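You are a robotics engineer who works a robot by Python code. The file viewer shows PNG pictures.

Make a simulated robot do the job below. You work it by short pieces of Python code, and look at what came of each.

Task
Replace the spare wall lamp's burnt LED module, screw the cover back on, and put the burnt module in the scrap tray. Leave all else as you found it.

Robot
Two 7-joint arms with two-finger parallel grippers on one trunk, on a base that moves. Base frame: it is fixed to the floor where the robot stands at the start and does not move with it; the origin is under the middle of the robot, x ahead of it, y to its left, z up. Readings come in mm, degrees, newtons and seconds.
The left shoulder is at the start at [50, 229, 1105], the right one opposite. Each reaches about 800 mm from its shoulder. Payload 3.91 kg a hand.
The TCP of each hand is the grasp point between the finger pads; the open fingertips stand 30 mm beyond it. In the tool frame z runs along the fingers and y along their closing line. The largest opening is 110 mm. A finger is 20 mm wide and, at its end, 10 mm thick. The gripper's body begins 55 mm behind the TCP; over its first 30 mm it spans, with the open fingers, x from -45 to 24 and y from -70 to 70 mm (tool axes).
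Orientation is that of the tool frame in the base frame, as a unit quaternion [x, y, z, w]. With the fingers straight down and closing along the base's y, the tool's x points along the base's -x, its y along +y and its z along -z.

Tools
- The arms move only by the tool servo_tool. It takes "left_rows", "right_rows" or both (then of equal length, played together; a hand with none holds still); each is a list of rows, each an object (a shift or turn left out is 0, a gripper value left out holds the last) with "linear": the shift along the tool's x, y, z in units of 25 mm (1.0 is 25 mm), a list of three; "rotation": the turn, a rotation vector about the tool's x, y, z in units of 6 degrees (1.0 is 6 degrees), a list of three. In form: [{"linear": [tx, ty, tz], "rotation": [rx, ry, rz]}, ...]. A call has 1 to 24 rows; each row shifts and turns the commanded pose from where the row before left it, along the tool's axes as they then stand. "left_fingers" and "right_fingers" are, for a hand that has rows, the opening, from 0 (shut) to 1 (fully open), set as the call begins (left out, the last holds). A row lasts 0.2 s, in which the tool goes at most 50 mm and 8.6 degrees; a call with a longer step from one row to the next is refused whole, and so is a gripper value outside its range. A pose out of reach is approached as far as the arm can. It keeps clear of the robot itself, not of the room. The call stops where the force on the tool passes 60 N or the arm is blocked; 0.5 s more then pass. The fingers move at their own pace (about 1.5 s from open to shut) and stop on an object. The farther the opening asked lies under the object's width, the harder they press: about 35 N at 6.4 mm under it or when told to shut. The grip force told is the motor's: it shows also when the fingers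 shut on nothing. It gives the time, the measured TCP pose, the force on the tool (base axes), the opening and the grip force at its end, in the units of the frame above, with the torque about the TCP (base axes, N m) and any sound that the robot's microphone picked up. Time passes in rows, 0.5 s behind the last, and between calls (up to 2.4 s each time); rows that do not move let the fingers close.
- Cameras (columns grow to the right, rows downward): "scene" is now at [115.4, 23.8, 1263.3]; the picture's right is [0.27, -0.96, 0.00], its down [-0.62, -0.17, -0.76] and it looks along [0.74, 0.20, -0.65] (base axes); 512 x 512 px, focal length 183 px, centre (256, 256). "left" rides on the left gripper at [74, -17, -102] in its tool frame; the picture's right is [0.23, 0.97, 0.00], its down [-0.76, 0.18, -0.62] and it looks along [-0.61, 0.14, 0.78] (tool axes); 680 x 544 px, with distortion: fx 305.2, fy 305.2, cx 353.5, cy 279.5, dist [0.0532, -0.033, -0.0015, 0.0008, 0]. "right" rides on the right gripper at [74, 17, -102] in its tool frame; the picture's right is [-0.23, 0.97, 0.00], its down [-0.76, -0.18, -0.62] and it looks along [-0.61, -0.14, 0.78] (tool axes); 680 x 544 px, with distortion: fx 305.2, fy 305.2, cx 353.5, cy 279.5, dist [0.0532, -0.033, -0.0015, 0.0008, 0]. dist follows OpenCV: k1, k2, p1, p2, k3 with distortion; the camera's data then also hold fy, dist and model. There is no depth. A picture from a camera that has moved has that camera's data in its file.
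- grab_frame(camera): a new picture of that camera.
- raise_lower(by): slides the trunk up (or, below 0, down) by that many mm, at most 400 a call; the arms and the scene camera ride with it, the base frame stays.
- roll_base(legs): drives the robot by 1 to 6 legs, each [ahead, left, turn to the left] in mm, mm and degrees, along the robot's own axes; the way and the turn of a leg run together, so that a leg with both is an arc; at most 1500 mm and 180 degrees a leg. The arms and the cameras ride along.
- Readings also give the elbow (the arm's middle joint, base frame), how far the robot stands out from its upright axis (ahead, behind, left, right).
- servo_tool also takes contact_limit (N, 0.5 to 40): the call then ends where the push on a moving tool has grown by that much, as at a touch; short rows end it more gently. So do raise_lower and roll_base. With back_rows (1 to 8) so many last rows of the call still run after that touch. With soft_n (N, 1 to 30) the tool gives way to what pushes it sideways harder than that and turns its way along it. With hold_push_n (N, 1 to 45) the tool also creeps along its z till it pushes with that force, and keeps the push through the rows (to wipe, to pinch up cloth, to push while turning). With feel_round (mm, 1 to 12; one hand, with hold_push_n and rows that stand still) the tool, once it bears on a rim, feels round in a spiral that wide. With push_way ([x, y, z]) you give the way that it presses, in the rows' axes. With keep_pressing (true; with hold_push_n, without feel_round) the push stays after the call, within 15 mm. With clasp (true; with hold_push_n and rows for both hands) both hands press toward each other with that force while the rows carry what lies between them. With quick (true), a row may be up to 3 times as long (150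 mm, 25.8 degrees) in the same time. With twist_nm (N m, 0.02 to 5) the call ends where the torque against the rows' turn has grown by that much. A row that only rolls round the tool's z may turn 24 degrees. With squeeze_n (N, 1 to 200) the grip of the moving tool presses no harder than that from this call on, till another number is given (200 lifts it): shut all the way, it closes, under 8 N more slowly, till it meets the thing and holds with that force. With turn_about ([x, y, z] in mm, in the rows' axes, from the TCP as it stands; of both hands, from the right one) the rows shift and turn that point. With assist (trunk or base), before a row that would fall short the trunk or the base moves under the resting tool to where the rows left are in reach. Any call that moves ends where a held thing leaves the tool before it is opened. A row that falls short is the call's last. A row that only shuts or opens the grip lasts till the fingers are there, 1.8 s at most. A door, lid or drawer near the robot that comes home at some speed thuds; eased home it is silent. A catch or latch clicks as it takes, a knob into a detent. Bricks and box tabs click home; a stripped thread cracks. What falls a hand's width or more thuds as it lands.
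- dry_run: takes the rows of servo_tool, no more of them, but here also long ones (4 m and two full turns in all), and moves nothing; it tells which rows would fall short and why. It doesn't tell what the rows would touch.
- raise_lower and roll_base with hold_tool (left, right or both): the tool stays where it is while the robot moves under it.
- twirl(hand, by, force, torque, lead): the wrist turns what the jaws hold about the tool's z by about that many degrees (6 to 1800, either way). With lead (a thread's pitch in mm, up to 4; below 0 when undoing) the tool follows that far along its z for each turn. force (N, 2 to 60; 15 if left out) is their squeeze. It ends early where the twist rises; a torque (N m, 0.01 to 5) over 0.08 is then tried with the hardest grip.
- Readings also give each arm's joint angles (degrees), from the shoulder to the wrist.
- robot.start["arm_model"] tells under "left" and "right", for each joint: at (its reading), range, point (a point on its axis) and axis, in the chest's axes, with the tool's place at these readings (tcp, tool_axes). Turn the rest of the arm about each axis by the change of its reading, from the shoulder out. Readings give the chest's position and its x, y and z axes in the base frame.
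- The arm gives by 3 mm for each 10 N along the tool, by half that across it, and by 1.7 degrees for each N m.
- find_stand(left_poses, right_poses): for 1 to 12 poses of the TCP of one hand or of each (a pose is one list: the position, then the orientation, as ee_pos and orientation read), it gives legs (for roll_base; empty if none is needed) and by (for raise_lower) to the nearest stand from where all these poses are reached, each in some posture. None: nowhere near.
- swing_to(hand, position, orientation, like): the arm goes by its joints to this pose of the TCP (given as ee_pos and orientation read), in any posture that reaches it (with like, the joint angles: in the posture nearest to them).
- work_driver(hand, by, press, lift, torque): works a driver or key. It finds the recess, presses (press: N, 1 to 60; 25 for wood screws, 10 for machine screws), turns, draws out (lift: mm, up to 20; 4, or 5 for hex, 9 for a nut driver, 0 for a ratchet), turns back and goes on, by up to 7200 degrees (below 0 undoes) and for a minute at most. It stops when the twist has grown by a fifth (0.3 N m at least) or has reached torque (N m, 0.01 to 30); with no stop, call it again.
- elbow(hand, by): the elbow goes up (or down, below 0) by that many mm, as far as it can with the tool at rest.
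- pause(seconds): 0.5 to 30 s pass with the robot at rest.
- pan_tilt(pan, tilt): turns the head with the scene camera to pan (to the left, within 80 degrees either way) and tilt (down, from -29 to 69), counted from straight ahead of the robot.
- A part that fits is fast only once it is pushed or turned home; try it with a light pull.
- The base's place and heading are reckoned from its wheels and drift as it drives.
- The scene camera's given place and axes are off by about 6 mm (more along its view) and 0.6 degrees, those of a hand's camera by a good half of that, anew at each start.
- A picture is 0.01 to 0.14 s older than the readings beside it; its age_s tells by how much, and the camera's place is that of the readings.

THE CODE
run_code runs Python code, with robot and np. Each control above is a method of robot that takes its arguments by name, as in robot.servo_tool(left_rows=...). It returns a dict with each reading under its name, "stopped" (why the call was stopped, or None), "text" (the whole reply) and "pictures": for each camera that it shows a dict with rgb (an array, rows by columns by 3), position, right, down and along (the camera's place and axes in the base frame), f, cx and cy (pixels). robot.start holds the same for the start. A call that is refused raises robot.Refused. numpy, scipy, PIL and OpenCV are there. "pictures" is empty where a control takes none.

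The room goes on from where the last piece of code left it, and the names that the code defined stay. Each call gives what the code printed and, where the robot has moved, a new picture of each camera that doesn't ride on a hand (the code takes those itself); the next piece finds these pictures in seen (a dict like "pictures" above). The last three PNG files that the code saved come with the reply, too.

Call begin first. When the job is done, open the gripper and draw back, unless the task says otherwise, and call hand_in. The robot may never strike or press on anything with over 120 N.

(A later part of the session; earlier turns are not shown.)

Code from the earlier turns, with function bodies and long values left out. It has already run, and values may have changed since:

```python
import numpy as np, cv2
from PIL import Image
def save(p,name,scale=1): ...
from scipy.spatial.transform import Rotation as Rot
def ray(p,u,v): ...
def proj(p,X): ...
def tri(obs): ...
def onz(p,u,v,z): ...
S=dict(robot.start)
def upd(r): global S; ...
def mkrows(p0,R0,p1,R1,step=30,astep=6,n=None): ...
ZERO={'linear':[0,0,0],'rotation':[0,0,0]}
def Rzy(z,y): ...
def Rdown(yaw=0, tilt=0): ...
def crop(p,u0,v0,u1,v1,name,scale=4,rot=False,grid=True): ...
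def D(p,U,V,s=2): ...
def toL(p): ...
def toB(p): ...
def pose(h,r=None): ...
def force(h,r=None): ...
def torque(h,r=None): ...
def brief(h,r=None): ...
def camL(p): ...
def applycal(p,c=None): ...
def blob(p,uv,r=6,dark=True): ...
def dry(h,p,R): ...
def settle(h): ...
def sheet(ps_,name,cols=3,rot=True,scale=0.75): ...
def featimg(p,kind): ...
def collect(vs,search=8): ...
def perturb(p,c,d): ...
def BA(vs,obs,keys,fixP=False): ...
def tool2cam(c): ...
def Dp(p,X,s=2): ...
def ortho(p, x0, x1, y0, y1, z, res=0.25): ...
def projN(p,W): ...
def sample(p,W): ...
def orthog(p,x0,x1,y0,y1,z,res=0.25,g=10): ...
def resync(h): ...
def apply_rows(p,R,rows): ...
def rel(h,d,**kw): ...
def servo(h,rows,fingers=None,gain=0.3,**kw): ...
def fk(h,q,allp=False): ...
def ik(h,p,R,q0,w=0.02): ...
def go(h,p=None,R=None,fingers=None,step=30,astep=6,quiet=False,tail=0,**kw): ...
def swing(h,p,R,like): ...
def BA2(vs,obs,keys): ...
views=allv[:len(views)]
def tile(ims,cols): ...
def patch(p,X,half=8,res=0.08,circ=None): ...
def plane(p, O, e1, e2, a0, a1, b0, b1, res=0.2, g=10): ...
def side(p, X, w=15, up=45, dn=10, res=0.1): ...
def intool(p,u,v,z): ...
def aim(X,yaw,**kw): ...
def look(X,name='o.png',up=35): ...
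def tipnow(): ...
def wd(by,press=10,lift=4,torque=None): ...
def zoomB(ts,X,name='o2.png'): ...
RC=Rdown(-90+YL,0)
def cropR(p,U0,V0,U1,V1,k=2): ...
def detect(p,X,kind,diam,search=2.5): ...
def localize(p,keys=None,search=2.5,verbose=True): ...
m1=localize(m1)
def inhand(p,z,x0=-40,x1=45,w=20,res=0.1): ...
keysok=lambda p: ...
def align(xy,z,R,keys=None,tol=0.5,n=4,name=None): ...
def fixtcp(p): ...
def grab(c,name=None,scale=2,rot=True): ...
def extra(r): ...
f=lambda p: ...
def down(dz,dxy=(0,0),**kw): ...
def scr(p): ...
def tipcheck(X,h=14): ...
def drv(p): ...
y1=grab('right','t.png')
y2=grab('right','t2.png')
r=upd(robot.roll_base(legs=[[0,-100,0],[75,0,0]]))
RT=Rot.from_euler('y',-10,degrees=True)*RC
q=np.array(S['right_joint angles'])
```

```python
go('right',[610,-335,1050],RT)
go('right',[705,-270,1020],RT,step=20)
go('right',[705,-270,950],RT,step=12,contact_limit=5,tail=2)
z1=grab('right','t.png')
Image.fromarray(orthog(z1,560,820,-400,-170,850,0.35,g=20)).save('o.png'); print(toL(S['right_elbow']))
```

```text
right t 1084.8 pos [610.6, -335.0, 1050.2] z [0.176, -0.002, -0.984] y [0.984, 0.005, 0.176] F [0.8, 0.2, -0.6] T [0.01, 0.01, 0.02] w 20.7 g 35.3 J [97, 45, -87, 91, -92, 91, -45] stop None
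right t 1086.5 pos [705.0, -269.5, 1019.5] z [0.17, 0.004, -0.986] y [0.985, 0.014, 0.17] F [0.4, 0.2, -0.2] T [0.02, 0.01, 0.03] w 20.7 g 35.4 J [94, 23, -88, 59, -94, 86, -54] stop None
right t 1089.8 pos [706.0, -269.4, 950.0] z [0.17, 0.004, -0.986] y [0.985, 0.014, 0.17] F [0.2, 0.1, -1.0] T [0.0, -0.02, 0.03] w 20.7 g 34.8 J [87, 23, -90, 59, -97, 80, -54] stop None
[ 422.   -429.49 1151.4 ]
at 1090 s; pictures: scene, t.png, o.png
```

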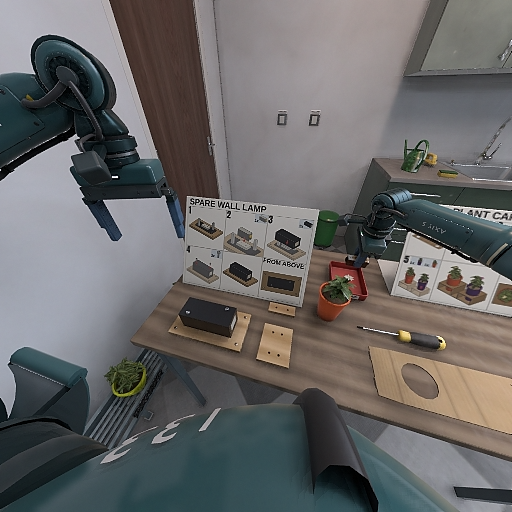

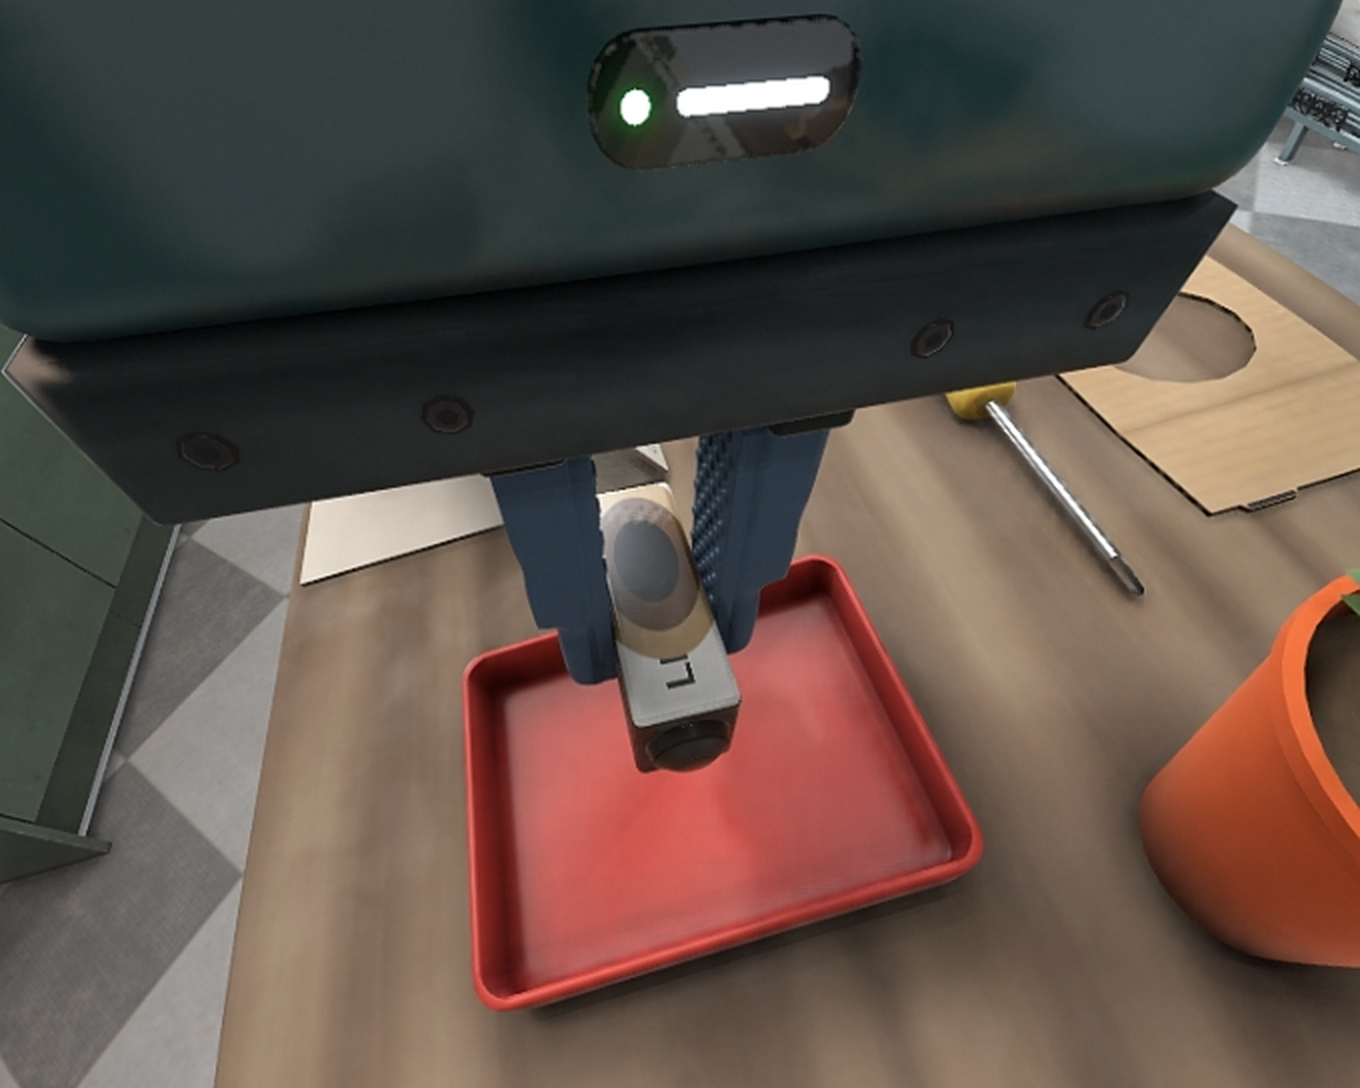

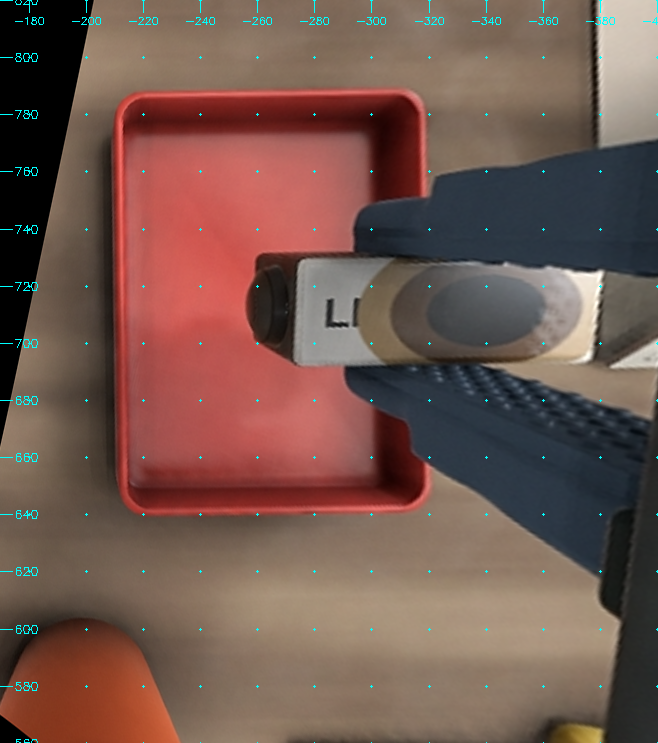

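```python
go('right',[712,-266,885],RT,step=6,contact_limit=4,tail=1)
r=go('right',[712,-266,860],RT,step=1.1,contact_limit=2.5)
print(pose('right')[0])
assert r['stopped'] and pose('right')[0][2]<877
for f in (0.24,0.32,0.42,0.55):
    r=servo('right',[ZERO]*3,fingers=f); extra(r)
resync('right'); brief('right')
z2=grab('right','t.png')
```

```text
right t 1092.8 pos [712.1, -267.6, 883.4] z [0.174, 0.0, -0.985] y [0.985, 0.014, 0.174] F [-0.1, 1.5, -1.2] T [0.02, -0.02, 0.0] w 20.7 g 35.1 J [81, 20, -92, 54, -100, 73, -55] stop None
right t 1096.7 pos [711.7, -265.1, 871.9] z [0.177, 0.001, -0.984] y [0.984, 0.014, 0.177] F [0.0, -0.2, 0.6] T [0.03, -0.01, 0.0] w 20.7 g 35.1 J [80, 19, -92, 52, -100, 72, -56] stop stopped in row 17 (right hand): the force on the tool changed by as much as was asked; the commanded pose now lies on the row's line, as far along as the tool got
[ 711.75 -265.12  871.9 ]
right t 1100.7 pos [711.7, -265.1, 871.8] z [0.177, 0.001, -0.984] y [0.984, 0.014, 0.177] F [0.1, 0.4, -0.5] T [-0.02, -0.01, 0.04] w 61.0 g 0.0 J [80, 19, -92, 52, -100, 72, -56] stop None
at 1101 s; pictures: scene, t.png
```

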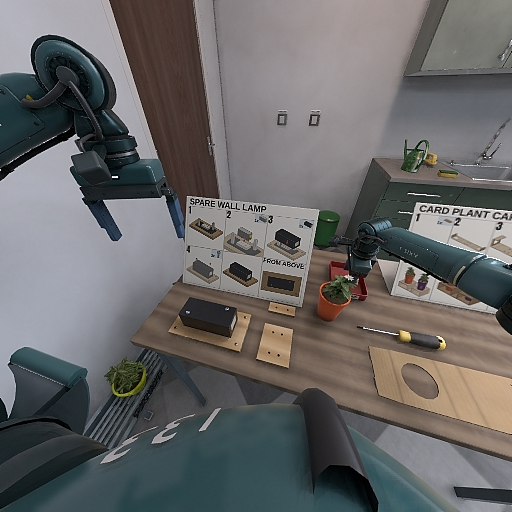

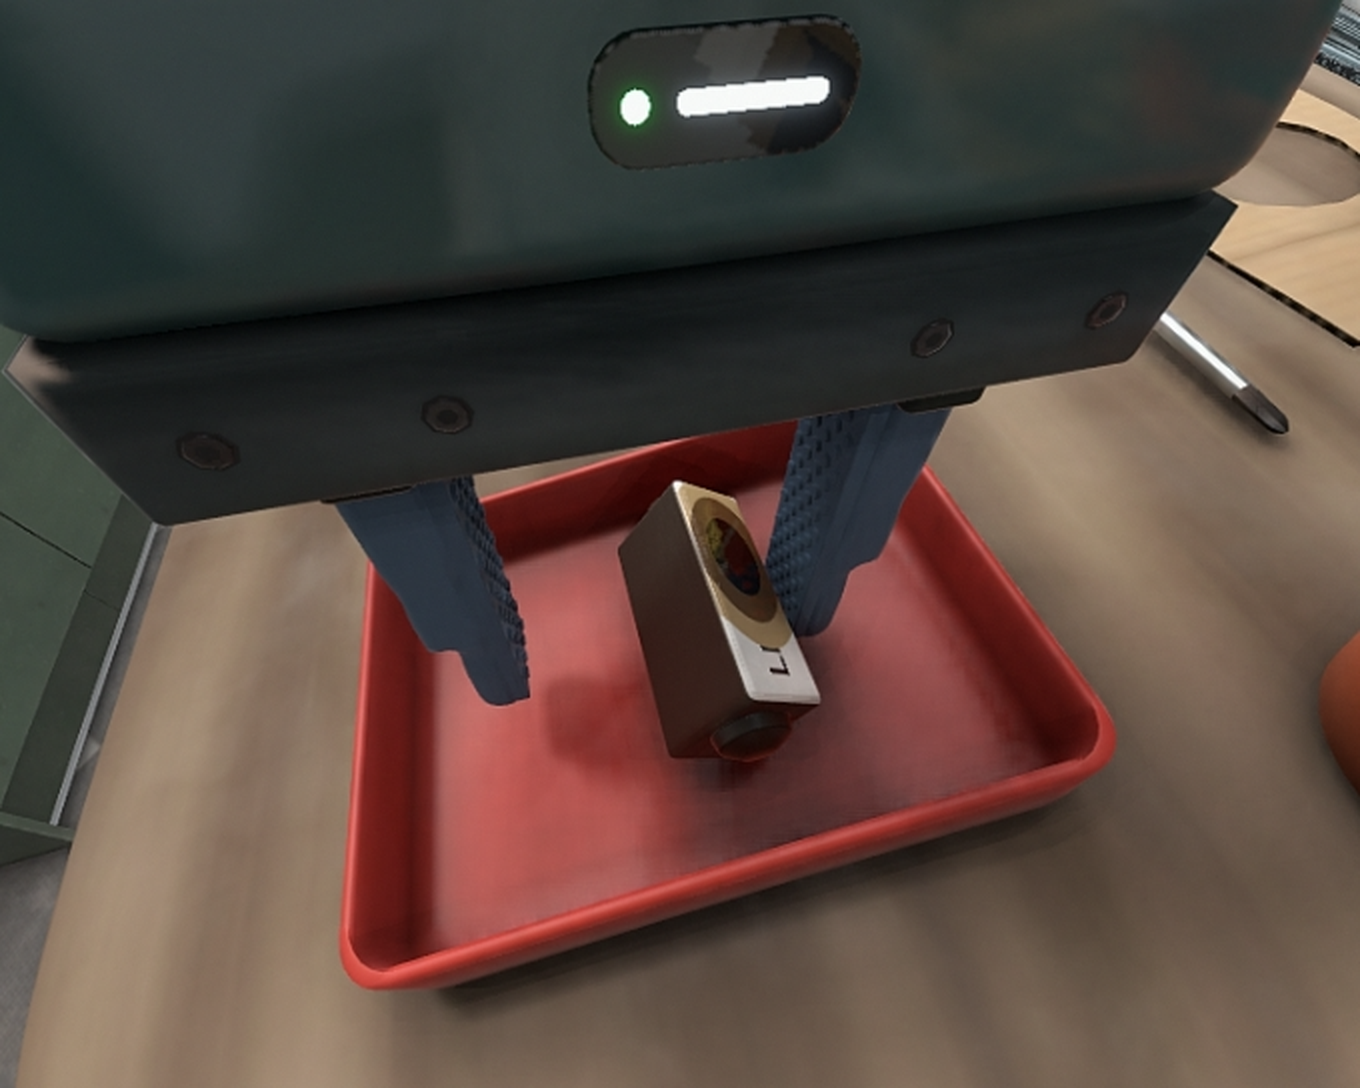

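```python
for f in (0.63,0.72):
    r=servo('right',[ZERO]*3,fingers=f); extra(r)
r=rel('right',[0,0,25],step=3,contact_limit=4); extra(r)
r=go('right',[712,-268,1020],RT,step=15,tail=2); extra(r)
z3=grab('right','t.png')
```

```text
right t 1104.9 pos [710.1, -266.0, 894.7] z [0.174, 0.0, -0.985] y [0.985, 0.014, 0.174] F [0.2, 0.4, 0.5] T [0.01, 0.01, 0.0] w 78.6 g 0.0 J [82, 20, -92, 55, -100, 74, -55] stop None
right t 1107.2 pos [711.5, -268.9, 1018.1] z [0.174, 0.0, -0.985] y [0.985, 0.014, 0.174] F [-0.1, 1.1, -0.1] T [0.03, -0.01, -0.01] w 78.6 g 0.0 J [93, 22, -88, 57, -95, 86, -56] stop None
at 1107 s; pictures: scene, t.png
```

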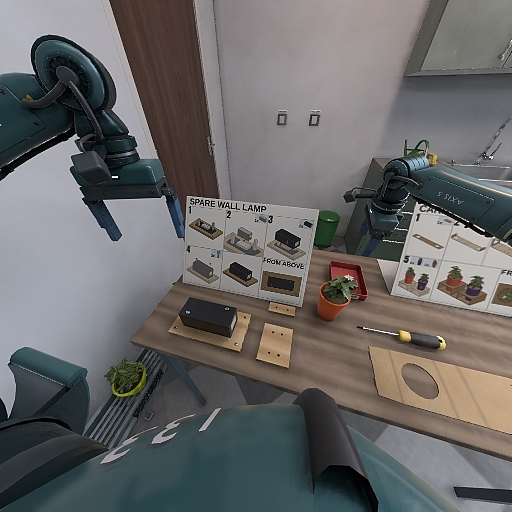

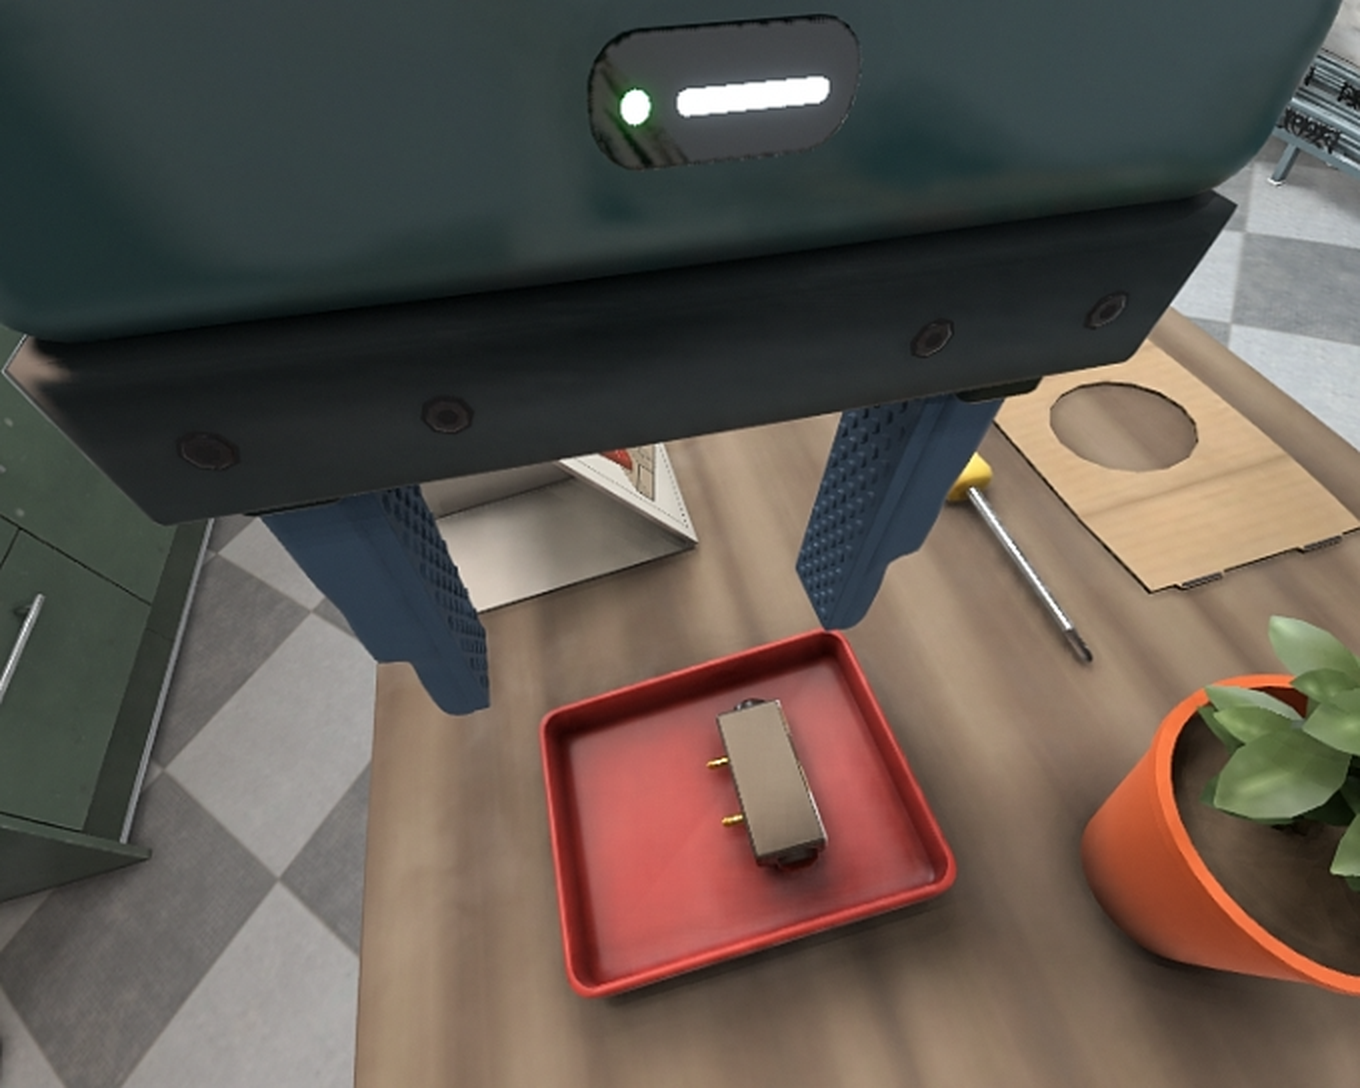

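```python
go('right',[620,-335,1070],RT,step=20)
go('right',[470,-400,1100],Rdown(-30,0),fingers=1.0)
go('left',[430,130,1080],Rdown(0,10),tail=2)
fl=grab('left','t2.png')
go('left',[400,200,1150],Rdown(0,0))
r=upd(robot.roll_base(legs=[[-140,0,0]])); resync('left'); resync('right'); print(r['stopped']); brief('left'); brief('right')
r=upd(robot.pause(seconds=1.0))
fs=grab('scene'); crop(fs,130,170,512,400,'t.png',3.5)
```

```text
right t 1109.1 pos [620.7, -333.7, 1071.0] z [0.175, -0.003, -0.985] y [0.985, 0.005, 0.175] F [0.0, 0.0, -0.7] T [0.0, -0.02, -0.05] w 78.6 g 0.1 J [98, 43, -85, 87, -92, 94, -46] stop None
right t 1111.6 pos [469.4, -399.1, 1099.6] z [0.0, 0.002, -1.0] y [0.5, 0.866, 0.002] F [0.9, -1.4, 0.1] T [-0.02, -0.02, 0.0] w 110.2 g 0.1 J [103, 66, -81, 113, -77, 107, -101] stop None
left t 1112.9 pos [428.8, 130.6, 1079.3] z [0.172, -0.001, -0.985] y [-0.002, 1.0, -0.001] F [-0.4, 0.9, 0.4] T [0.0, -0.01, 0.0] w 109.7 g 0.0 J [105, 64, -84, 131, -81, 97, -112] stop None
left t 1114.2 pos [397.3, 199.9, 1149.0] z [0.003, -0.006, -1.0] y [-0.0, 1.0, -0.006] F [0.0, -0.2, -0.1] T [-0.05, -0.0, -0.03] w 109.7 g 0.0 J [112, 72, -77, 122, -65, 113, -123] stop None
None
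left t 1115.8 pos [259.0, 199.2, 1149.9] z [0.002, -0.004, -1.0] y [-0.002, 1.0, -0.004] F [0.1, 0.5, 0.0] T [-0.05, 0.02, 0.0] w 109.7 g 0.2 J [112, 72, -77, 122, -65, 113, -123] stop None
right t 1115.8 pos [331.4, -399.6, 1100.6] z [0.0, 0.002, -1.0] y [0.501, 0.865, 0.002] F [0.4, -0.9, -0.1] T [0.02, -0.05, 0.0] w 110.2 g 0.0 J [103, 66, -81, 113, -77, 107, -101] stop None
at 1117 s; pictures: scene, t2.png, t.png
```

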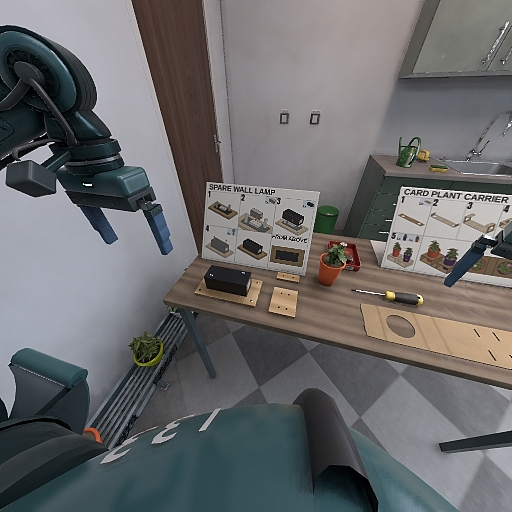

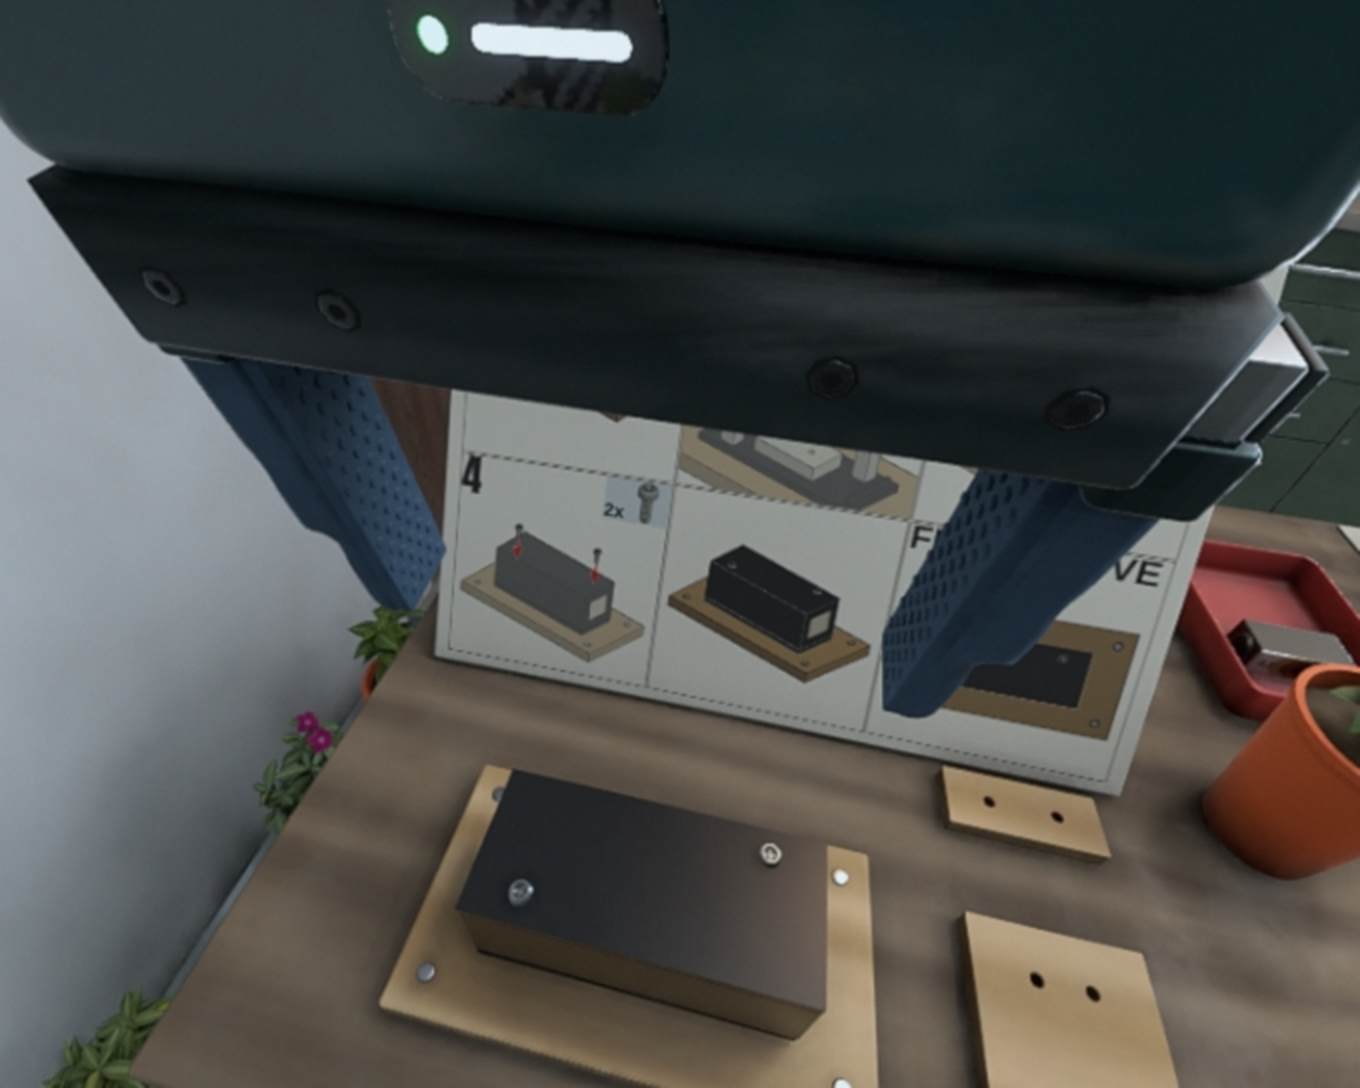

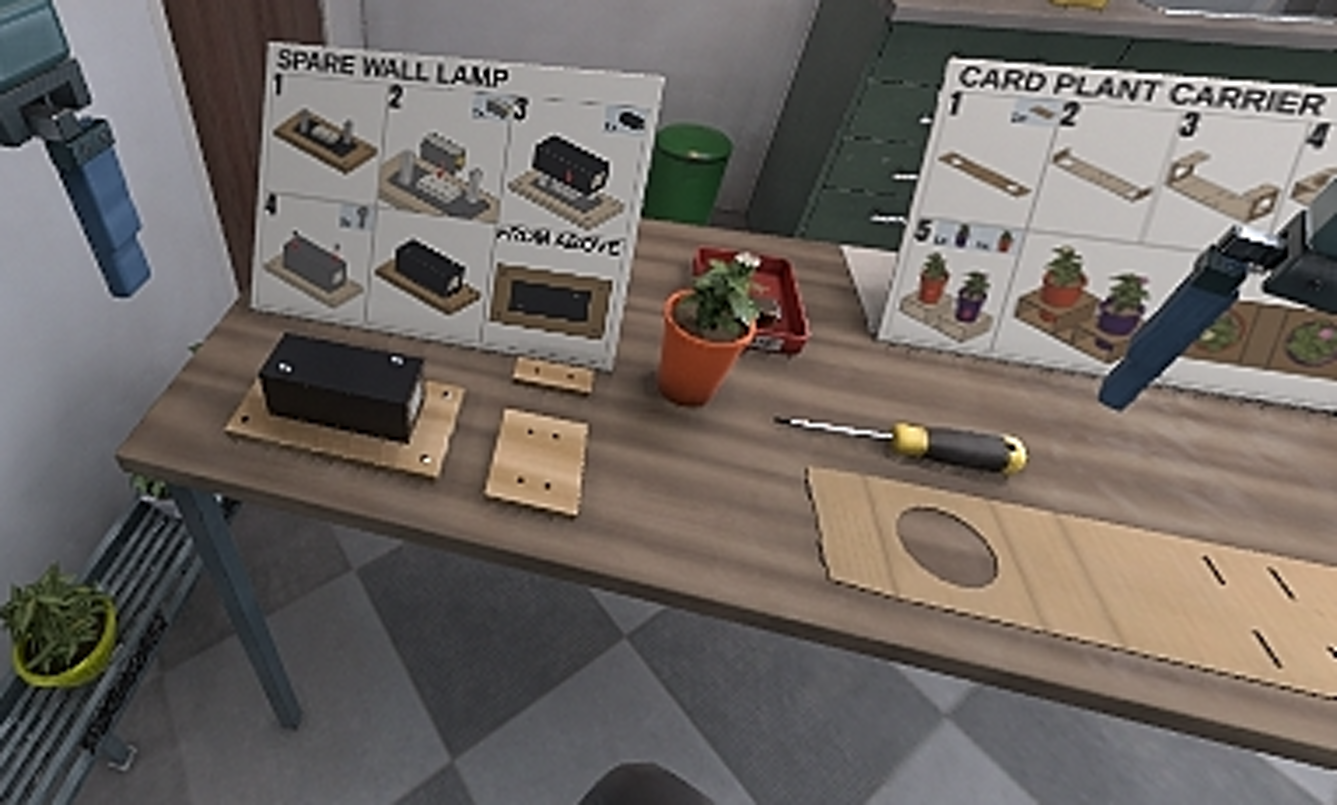

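Request:
hand_in()

```text
Handed in.
```

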